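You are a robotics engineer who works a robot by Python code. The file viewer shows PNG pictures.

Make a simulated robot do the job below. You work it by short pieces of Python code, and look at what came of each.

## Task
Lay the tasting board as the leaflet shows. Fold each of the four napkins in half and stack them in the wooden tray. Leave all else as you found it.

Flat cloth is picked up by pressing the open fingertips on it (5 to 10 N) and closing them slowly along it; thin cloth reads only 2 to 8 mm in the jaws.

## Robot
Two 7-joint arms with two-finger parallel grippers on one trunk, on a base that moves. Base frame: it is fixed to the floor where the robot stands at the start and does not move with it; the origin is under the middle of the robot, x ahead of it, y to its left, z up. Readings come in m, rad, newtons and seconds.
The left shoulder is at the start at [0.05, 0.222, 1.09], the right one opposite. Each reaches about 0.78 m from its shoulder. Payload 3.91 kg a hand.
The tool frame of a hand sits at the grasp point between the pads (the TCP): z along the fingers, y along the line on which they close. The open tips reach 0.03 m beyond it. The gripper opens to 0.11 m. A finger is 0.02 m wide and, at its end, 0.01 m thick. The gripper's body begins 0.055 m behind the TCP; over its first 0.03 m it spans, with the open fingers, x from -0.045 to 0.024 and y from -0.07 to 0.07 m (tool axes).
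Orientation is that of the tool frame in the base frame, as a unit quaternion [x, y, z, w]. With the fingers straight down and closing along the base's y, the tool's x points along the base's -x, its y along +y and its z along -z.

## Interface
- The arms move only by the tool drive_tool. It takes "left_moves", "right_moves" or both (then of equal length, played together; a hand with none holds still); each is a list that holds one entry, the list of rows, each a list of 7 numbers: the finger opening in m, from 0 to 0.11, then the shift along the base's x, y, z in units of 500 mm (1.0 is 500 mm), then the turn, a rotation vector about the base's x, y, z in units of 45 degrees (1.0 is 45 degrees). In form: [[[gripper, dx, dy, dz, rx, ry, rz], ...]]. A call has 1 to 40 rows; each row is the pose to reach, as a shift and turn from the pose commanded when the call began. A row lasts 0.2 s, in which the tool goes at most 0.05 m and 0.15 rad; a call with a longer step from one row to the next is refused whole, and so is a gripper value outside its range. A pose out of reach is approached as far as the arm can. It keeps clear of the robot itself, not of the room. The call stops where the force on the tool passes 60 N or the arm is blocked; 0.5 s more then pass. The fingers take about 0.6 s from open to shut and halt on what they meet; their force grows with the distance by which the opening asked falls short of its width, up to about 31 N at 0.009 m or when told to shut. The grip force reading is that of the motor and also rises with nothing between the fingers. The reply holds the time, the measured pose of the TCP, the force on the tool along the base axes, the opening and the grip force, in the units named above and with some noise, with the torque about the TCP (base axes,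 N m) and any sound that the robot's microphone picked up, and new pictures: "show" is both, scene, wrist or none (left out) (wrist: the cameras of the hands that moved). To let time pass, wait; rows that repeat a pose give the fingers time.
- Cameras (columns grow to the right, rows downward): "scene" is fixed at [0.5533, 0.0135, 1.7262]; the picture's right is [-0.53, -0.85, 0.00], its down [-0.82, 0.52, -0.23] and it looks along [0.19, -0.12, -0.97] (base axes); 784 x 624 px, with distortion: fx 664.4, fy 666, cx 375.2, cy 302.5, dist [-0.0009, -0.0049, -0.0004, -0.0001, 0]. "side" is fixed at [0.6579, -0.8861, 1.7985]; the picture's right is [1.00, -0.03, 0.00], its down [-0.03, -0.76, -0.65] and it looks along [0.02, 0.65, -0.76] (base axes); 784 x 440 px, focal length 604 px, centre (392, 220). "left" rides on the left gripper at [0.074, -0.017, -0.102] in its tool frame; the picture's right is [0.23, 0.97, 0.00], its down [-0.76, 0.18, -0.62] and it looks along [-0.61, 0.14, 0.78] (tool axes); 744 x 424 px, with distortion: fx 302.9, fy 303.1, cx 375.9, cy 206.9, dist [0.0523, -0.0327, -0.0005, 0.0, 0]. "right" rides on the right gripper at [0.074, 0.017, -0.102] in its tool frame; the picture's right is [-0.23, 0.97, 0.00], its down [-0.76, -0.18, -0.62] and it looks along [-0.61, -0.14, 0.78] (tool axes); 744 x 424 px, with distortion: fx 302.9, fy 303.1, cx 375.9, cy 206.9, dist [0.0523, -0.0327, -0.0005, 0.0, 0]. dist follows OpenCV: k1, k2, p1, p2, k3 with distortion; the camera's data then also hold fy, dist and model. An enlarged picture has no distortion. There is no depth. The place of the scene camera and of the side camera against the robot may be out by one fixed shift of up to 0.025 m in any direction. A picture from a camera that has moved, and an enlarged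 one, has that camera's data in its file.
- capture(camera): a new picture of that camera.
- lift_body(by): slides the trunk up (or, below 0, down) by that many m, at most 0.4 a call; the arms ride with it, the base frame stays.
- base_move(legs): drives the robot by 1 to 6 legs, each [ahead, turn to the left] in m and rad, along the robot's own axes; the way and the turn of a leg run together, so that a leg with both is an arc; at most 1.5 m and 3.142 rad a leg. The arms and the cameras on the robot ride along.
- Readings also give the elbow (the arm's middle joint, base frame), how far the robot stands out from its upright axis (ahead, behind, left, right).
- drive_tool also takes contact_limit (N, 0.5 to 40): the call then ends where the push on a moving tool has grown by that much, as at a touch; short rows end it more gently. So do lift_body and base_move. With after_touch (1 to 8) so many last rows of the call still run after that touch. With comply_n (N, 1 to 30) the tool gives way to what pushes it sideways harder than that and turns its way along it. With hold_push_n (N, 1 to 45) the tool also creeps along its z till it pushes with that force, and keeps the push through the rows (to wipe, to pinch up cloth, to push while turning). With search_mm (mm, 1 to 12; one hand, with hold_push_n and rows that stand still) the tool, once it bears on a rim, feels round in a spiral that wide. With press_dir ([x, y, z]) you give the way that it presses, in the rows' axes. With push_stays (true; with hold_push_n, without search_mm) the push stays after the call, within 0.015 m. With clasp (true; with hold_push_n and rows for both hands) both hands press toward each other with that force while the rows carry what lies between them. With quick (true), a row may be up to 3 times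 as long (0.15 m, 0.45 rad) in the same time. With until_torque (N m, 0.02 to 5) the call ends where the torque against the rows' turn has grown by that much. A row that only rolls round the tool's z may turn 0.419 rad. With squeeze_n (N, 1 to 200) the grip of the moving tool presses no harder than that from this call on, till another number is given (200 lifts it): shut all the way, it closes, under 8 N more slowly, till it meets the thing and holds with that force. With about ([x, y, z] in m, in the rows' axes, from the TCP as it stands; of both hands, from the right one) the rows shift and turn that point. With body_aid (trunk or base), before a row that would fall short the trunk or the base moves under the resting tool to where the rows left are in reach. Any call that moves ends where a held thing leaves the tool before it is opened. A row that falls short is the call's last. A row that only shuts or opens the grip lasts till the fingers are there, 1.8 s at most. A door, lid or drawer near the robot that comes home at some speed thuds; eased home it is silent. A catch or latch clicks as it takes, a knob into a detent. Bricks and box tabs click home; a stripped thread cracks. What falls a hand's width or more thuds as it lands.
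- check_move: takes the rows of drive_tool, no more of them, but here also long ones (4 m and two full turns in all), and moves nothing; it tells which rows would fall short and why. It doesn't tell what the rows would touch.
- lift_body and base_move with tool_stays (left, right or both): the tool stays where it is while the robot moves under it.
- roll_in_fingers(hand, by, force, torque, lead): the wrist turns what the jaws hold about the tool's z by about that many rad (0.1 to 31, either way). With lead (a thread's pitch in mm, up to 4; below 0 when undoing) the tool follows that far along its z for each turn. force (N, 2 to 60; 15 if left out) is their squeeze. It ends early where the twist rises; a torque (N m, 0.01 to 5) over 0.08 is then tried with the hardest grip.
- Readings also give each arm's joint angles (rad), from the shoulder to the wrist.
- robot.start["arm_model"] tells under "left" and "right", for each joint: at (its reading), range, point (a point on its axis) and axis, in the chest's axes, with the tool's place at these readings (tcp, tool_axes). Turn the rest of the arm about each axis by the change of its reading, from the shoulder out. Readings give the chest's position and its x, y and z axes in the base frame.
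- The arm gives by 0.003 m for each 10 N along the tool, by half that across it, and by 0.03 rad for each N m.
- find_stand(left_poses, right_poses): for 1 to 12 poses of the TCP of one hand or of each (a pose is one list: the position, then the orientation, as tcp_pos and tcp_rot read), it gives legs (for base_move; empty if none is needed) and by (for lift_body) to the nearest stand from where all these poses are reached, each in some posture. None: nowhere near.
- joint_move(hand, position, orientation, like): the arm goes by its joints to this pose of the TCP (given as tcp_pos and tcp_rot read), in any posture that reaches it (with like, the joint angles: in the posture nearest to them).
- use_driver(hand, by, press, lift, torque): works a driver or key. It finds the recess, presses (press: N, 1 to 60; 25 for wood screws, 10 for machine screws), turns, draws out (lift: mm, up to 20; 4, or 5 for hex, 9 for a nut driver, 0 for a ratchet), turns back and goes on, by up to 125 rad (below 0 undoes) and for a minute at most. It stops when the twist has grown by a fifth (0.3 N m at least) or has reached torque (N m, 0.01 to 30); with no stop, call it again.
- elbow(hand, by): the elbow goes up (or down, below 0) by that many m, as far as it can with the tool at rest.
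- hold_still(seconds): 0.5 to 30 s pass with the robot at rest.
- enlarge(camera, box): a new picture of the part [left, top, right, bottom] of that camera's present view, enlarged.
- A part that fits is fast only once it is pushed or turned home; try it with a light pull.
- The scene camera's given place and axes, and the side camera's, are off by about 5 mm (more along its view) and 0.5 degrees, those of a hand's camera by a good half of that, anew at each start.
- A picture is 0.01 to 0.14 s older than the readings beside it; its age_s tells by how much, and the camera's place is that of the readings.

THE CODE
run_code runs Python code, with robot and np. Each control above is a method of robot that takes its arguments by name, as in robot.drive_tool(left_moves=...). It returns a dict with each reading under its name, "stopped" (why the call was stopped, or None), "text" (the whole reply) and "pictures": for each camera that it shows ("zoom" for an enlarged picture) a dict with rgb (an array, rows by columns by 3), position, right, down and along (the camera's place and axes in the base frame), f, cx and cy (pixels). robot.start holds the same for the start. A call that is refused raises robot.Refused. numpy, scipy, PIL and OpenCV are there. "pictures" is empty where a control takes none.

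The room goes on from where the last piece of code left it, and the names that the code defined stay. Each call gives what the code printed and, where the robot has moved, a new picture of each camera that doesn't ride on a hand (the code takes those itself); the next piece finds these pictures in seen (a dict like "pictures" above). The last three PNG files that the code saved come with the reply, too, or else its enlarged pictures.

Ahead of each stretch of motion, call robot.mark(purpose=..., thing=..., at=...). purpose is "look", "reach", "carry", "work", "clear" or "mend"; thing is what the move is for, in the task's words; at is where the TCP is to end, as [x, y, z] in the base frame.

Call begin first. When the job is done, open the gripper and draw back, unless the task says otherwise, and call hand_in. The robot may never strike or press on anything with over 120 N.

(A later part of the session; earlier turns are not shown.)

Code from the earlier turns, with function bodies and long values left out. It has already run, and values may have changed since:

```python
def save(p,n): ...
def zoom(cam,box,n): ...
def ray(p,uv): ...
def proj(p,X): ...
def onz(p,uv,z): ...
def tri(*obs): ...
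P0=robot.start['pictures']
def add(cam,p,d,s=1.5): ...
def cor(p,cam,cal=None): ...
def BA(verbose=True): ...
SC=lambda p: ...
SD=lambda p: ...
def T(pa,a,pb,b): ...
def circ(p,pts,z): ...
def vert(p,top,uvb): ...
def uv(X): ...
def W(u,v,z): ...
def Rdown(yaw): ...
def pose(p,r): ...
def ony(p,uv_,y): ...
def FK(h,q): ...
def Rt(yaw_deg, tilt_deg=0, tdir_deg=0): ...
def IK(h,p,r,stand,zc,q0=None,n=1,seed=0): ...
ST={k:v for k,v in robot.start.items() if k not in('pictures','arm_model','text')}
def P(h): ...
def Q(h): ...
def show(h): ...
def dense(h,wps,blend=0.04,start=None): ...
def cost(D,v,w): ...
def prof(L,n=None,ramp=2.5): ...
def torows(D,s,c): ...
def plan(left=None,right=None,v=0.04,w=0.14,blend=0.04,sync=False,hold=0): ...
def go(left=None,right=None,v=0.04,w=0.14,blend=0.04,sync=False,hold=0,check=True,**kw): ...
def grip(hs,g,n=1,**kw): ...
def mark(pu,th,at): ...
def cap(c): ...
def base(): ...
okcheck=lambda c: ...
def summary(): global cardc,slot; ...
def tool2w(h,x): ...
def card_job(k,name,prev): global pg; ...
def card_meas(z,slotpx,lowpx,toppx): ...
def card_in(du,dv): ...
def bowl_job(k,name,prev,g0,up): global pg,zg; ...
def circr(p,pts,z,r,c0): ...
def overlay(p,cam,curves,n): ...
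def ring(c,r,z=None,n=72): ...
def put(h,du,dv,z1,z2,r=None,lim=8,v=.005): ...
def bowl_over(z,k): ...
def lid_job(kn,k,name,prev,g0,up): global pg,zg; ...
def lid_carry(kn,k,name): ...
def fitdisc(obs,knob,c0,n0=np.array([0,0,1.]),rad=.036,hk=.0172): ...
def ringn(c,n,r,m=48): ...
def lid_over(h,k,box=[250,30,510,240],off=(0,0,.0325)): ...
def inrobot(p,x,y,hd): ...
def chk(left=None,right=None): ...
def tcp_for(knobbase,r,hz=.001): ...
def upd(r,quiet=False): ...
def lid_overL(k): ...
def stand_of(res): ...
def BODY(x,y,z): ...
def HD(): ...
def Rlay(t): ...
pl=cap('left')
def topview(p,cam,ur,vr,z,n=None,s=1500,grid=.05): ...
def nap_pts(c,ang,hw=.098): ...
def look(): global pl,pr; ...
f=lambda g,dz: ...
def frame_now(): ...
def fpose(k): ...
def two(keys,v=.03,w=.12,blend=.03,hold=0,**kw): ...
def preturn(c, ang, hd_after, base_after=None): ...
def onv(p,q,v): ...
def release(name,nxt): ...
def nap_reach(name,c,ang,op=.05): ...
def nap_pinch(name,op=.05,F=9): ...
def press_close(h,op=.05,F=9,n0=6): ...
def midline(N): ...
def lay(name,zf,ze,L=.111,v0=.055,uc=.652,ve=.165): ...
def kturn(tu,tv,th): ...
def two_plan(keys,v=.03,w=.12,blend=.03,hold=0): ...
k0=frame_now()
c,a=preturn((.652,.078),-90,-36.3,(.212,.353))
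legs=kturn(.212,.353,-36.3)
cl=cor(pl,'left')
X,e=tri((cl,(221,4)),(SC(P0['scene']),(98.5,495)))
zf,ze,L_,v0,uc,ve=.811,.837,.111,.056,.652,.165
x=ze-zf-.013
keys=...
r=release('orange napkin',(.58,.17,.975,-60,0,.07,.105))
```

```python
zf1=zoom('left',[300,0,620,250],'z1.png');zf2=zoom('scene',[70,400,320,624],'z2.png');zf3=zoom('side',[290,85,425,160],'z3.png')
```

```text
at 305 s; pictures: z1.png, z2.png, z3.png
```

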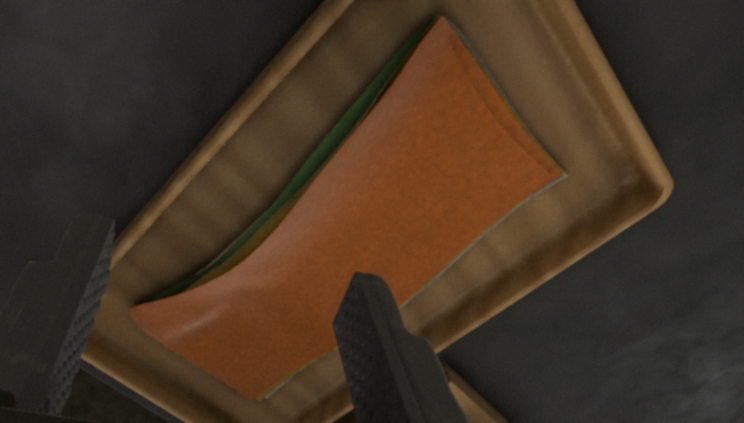

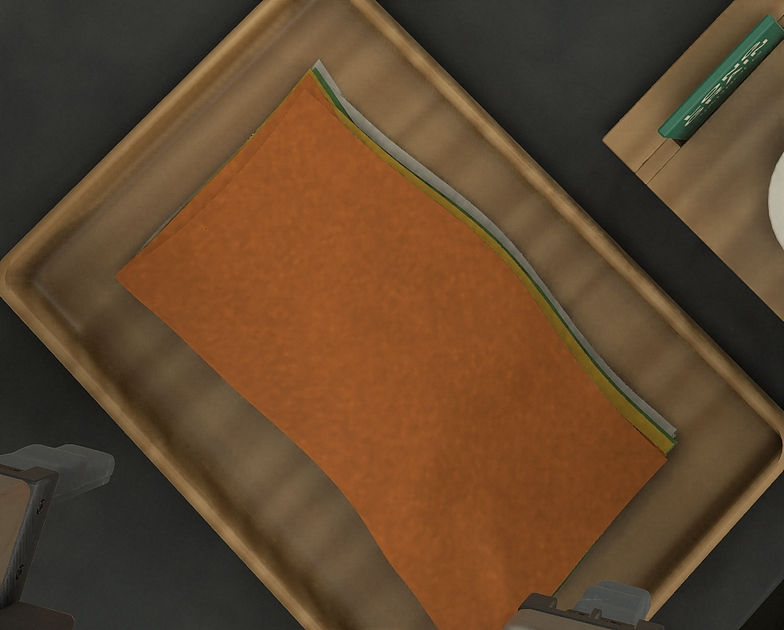

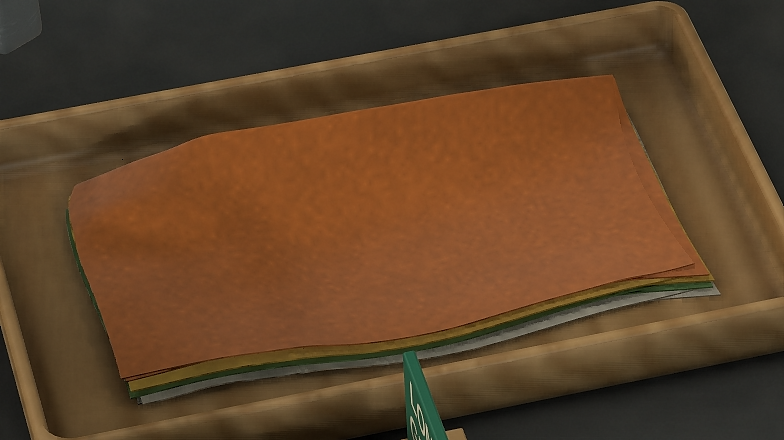

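```python
a,b,c_=cor(zf1,'left'),SC(zf2),SD(zf3)
print('far corner',*tri((a,(441,16)),(b,(116,274)),(c_,(613,75))));print('near corner',*tri((a,(128,311)),(c_,(73,186))))
side_curve=np.array([(73,186),(140,160),(200,137),(260,126),(330,116),(400,104),(470,92),(540,82),(613,75)],float)
dens=np.vstack([np.linspace(p,q,30) for p,q in zip(side_curve[:-1],side_curve[1:])])
for q in ((175,296),(215,275),(255,248),(290,208),(330,160),(370,113),(410,60)):
    best=min((tri((a,q),(c_,s)) for s in dens),key=lambda t:t[1][0]);print(uv(best[0]),best[1])
zz1=zoom('scene',[320,270,545,510],'z1.png');zz2=zoom('side',[295,140,420,315],'z2.png')
```

```text
far corner [0.7036 0.3725 0.8221] [0.0005, 0.0007, 0.0004]
near corner [0.4681 0.3184 0.8113] [0.0002, 0.0002]
[0.5744 0.1821 0.8299] [0.0, 0.0]
[0.6064 0.1766 0.8376] [0.0, 0.0]
[0.6361 0.1725 0.8398] [0.0001, 0.0001]
[0.6654 0.1746 0.8374] [0.0001, 0.0001]
[0.6971 0.1774 0.8346] [0.0001, 0.0001]
[0.7251 0.1797 0.8317] [0.0002, 0.0002]
[0.7528 0.183  0.8269] [0.0002, 0.0002]
at 305 s; pictures: z1.png, z2.png
```

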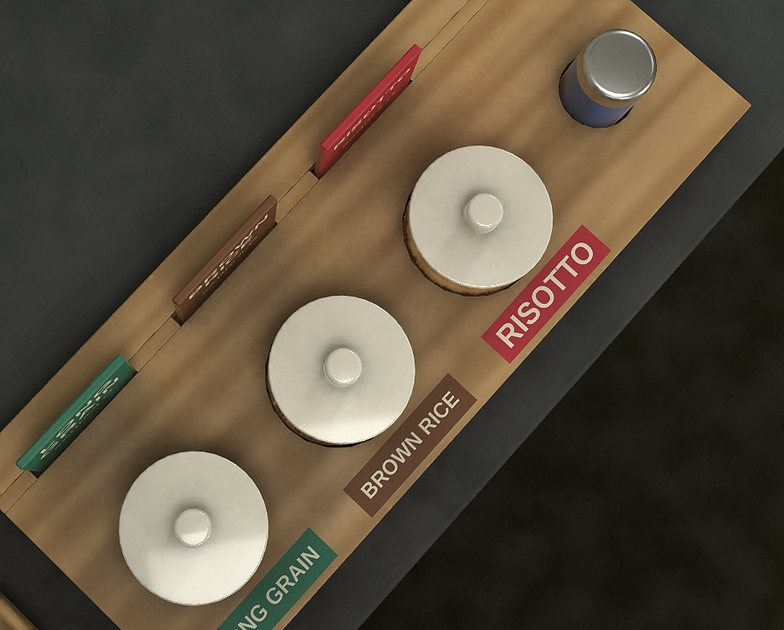

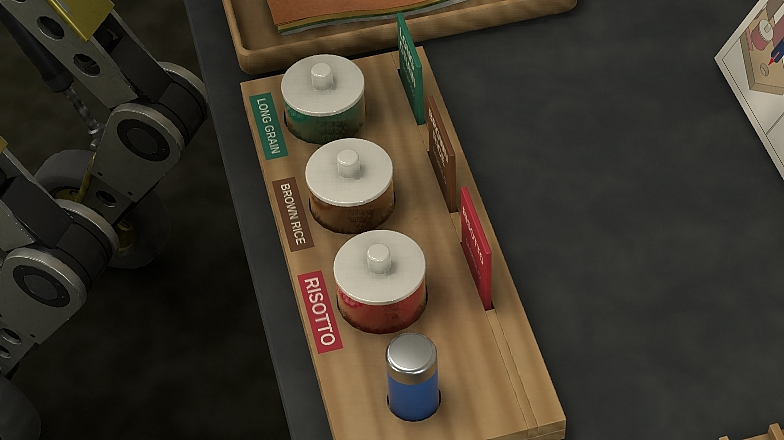

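```python
rp=Rt(-90)
mark('work','napkin stack (pat the folds flat)',W(.638,.169,.852))
go(left=[(W(.638,.164,.92),rp,.062),(W(.638,.165,.882),rp,.062)],right=[(W(.44,0.0,1.01),)],blend=.03)
r=go(left=[(W(.638,.170,.851),rp)],v=.008,hold=2)
zz=zoom('side',[290,85,425,160],'z1.png')
mark('clear','napkin stack',W(.62,.30,1.0))
go(left=[(W(.638,.171,.91),rp),(W(.62,.30,1.0),Rt(-110),.08)],blend=.035,v=.035)
zf3=zoom('side',[290,85,425,160],'z2.png');zf1=zoom('left',[230,40,600,300],'z3.png')
```

```text
left uvz [0.6379 0.1647 0.8816] F [-0.7  0.3  0.1] tq [-0.08 -0.2   0.04] w 0.0622 gf 0.1 q [1.468, 0.55, -1.524, 1.695, 1.48, -1.574, 0.22] t 307.5
right uvz [ 0.4402 -0.0001  1.009 ] F [-1.8  0.1 -1.1] tq [ 0.04 -0.2  -0.21] w 0.0684 gf 0.0 q [1.696, 0.719, -1.375, 1.941, -1.379, 1.792, 0.087] t 307.5
left uvz [0.6377 0.1697 0.8515] F [-0.7  1.4  1.1] tq [-0.21 -0.3   0.09] w 0.0622 gf 0.1 q [1.412, 0.562, -1.55, 1.702, 1.428, -1.524, 0.208] t 309.4
left uvz [0.6198 0.3005 0.9999] F [-0.2  1.3  0.5] tq [-0.21 -0.19 -0.15] w 0.0795 gf 0.0 q [1.66, 0.967, -1.33, 2.128, 1.784, -1.81, -0.084] t 311.7
at 312 s; pictures: scene, side, z1.png, z2.png, z3.png
```

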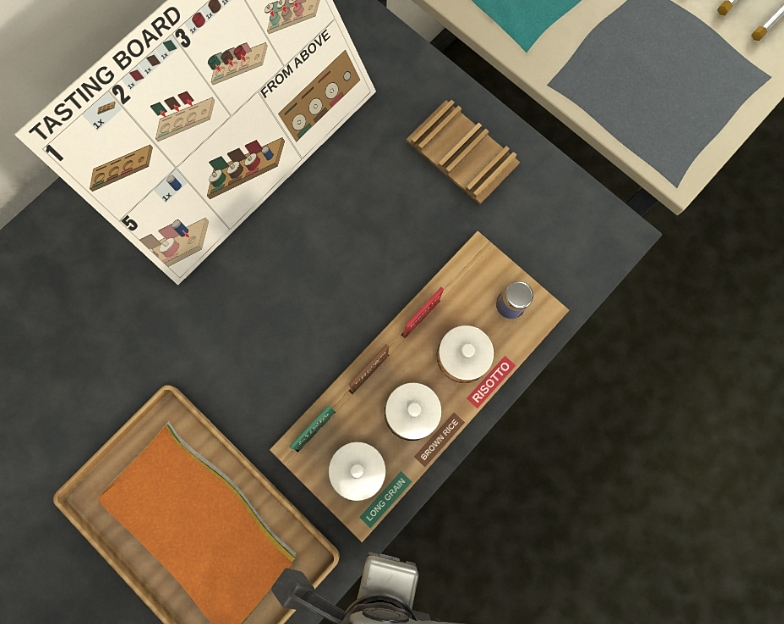

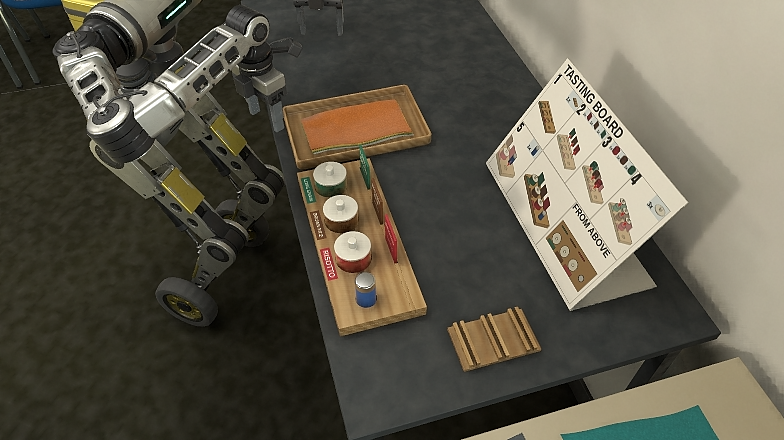

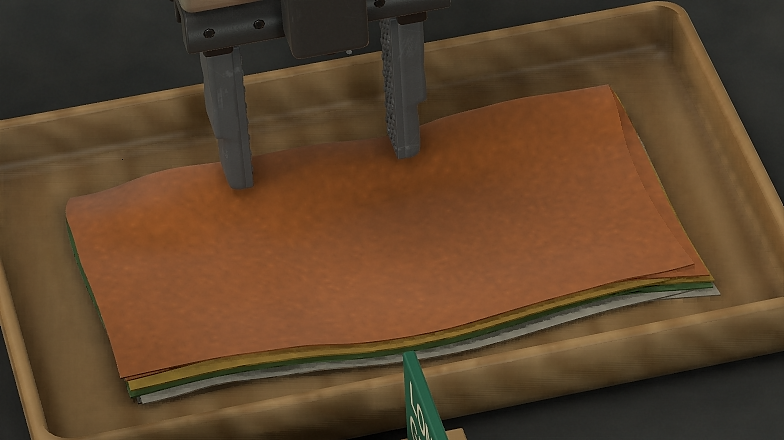

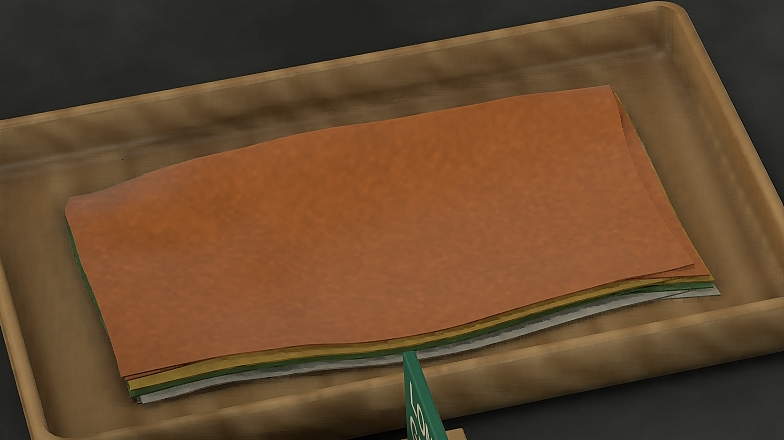

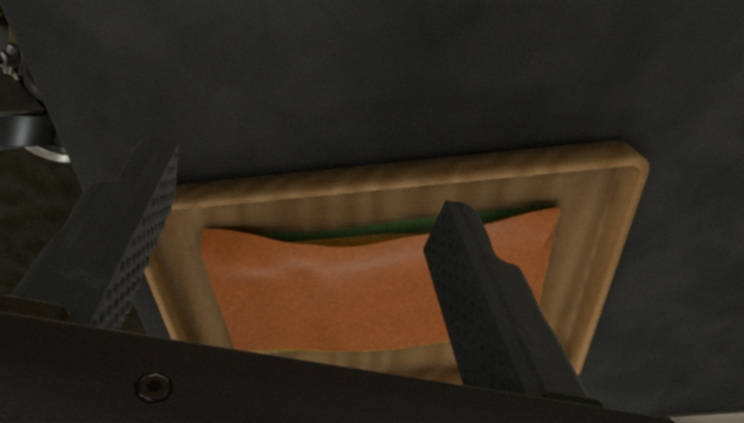

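Request:
hand_in()

```text
Handed in.
```

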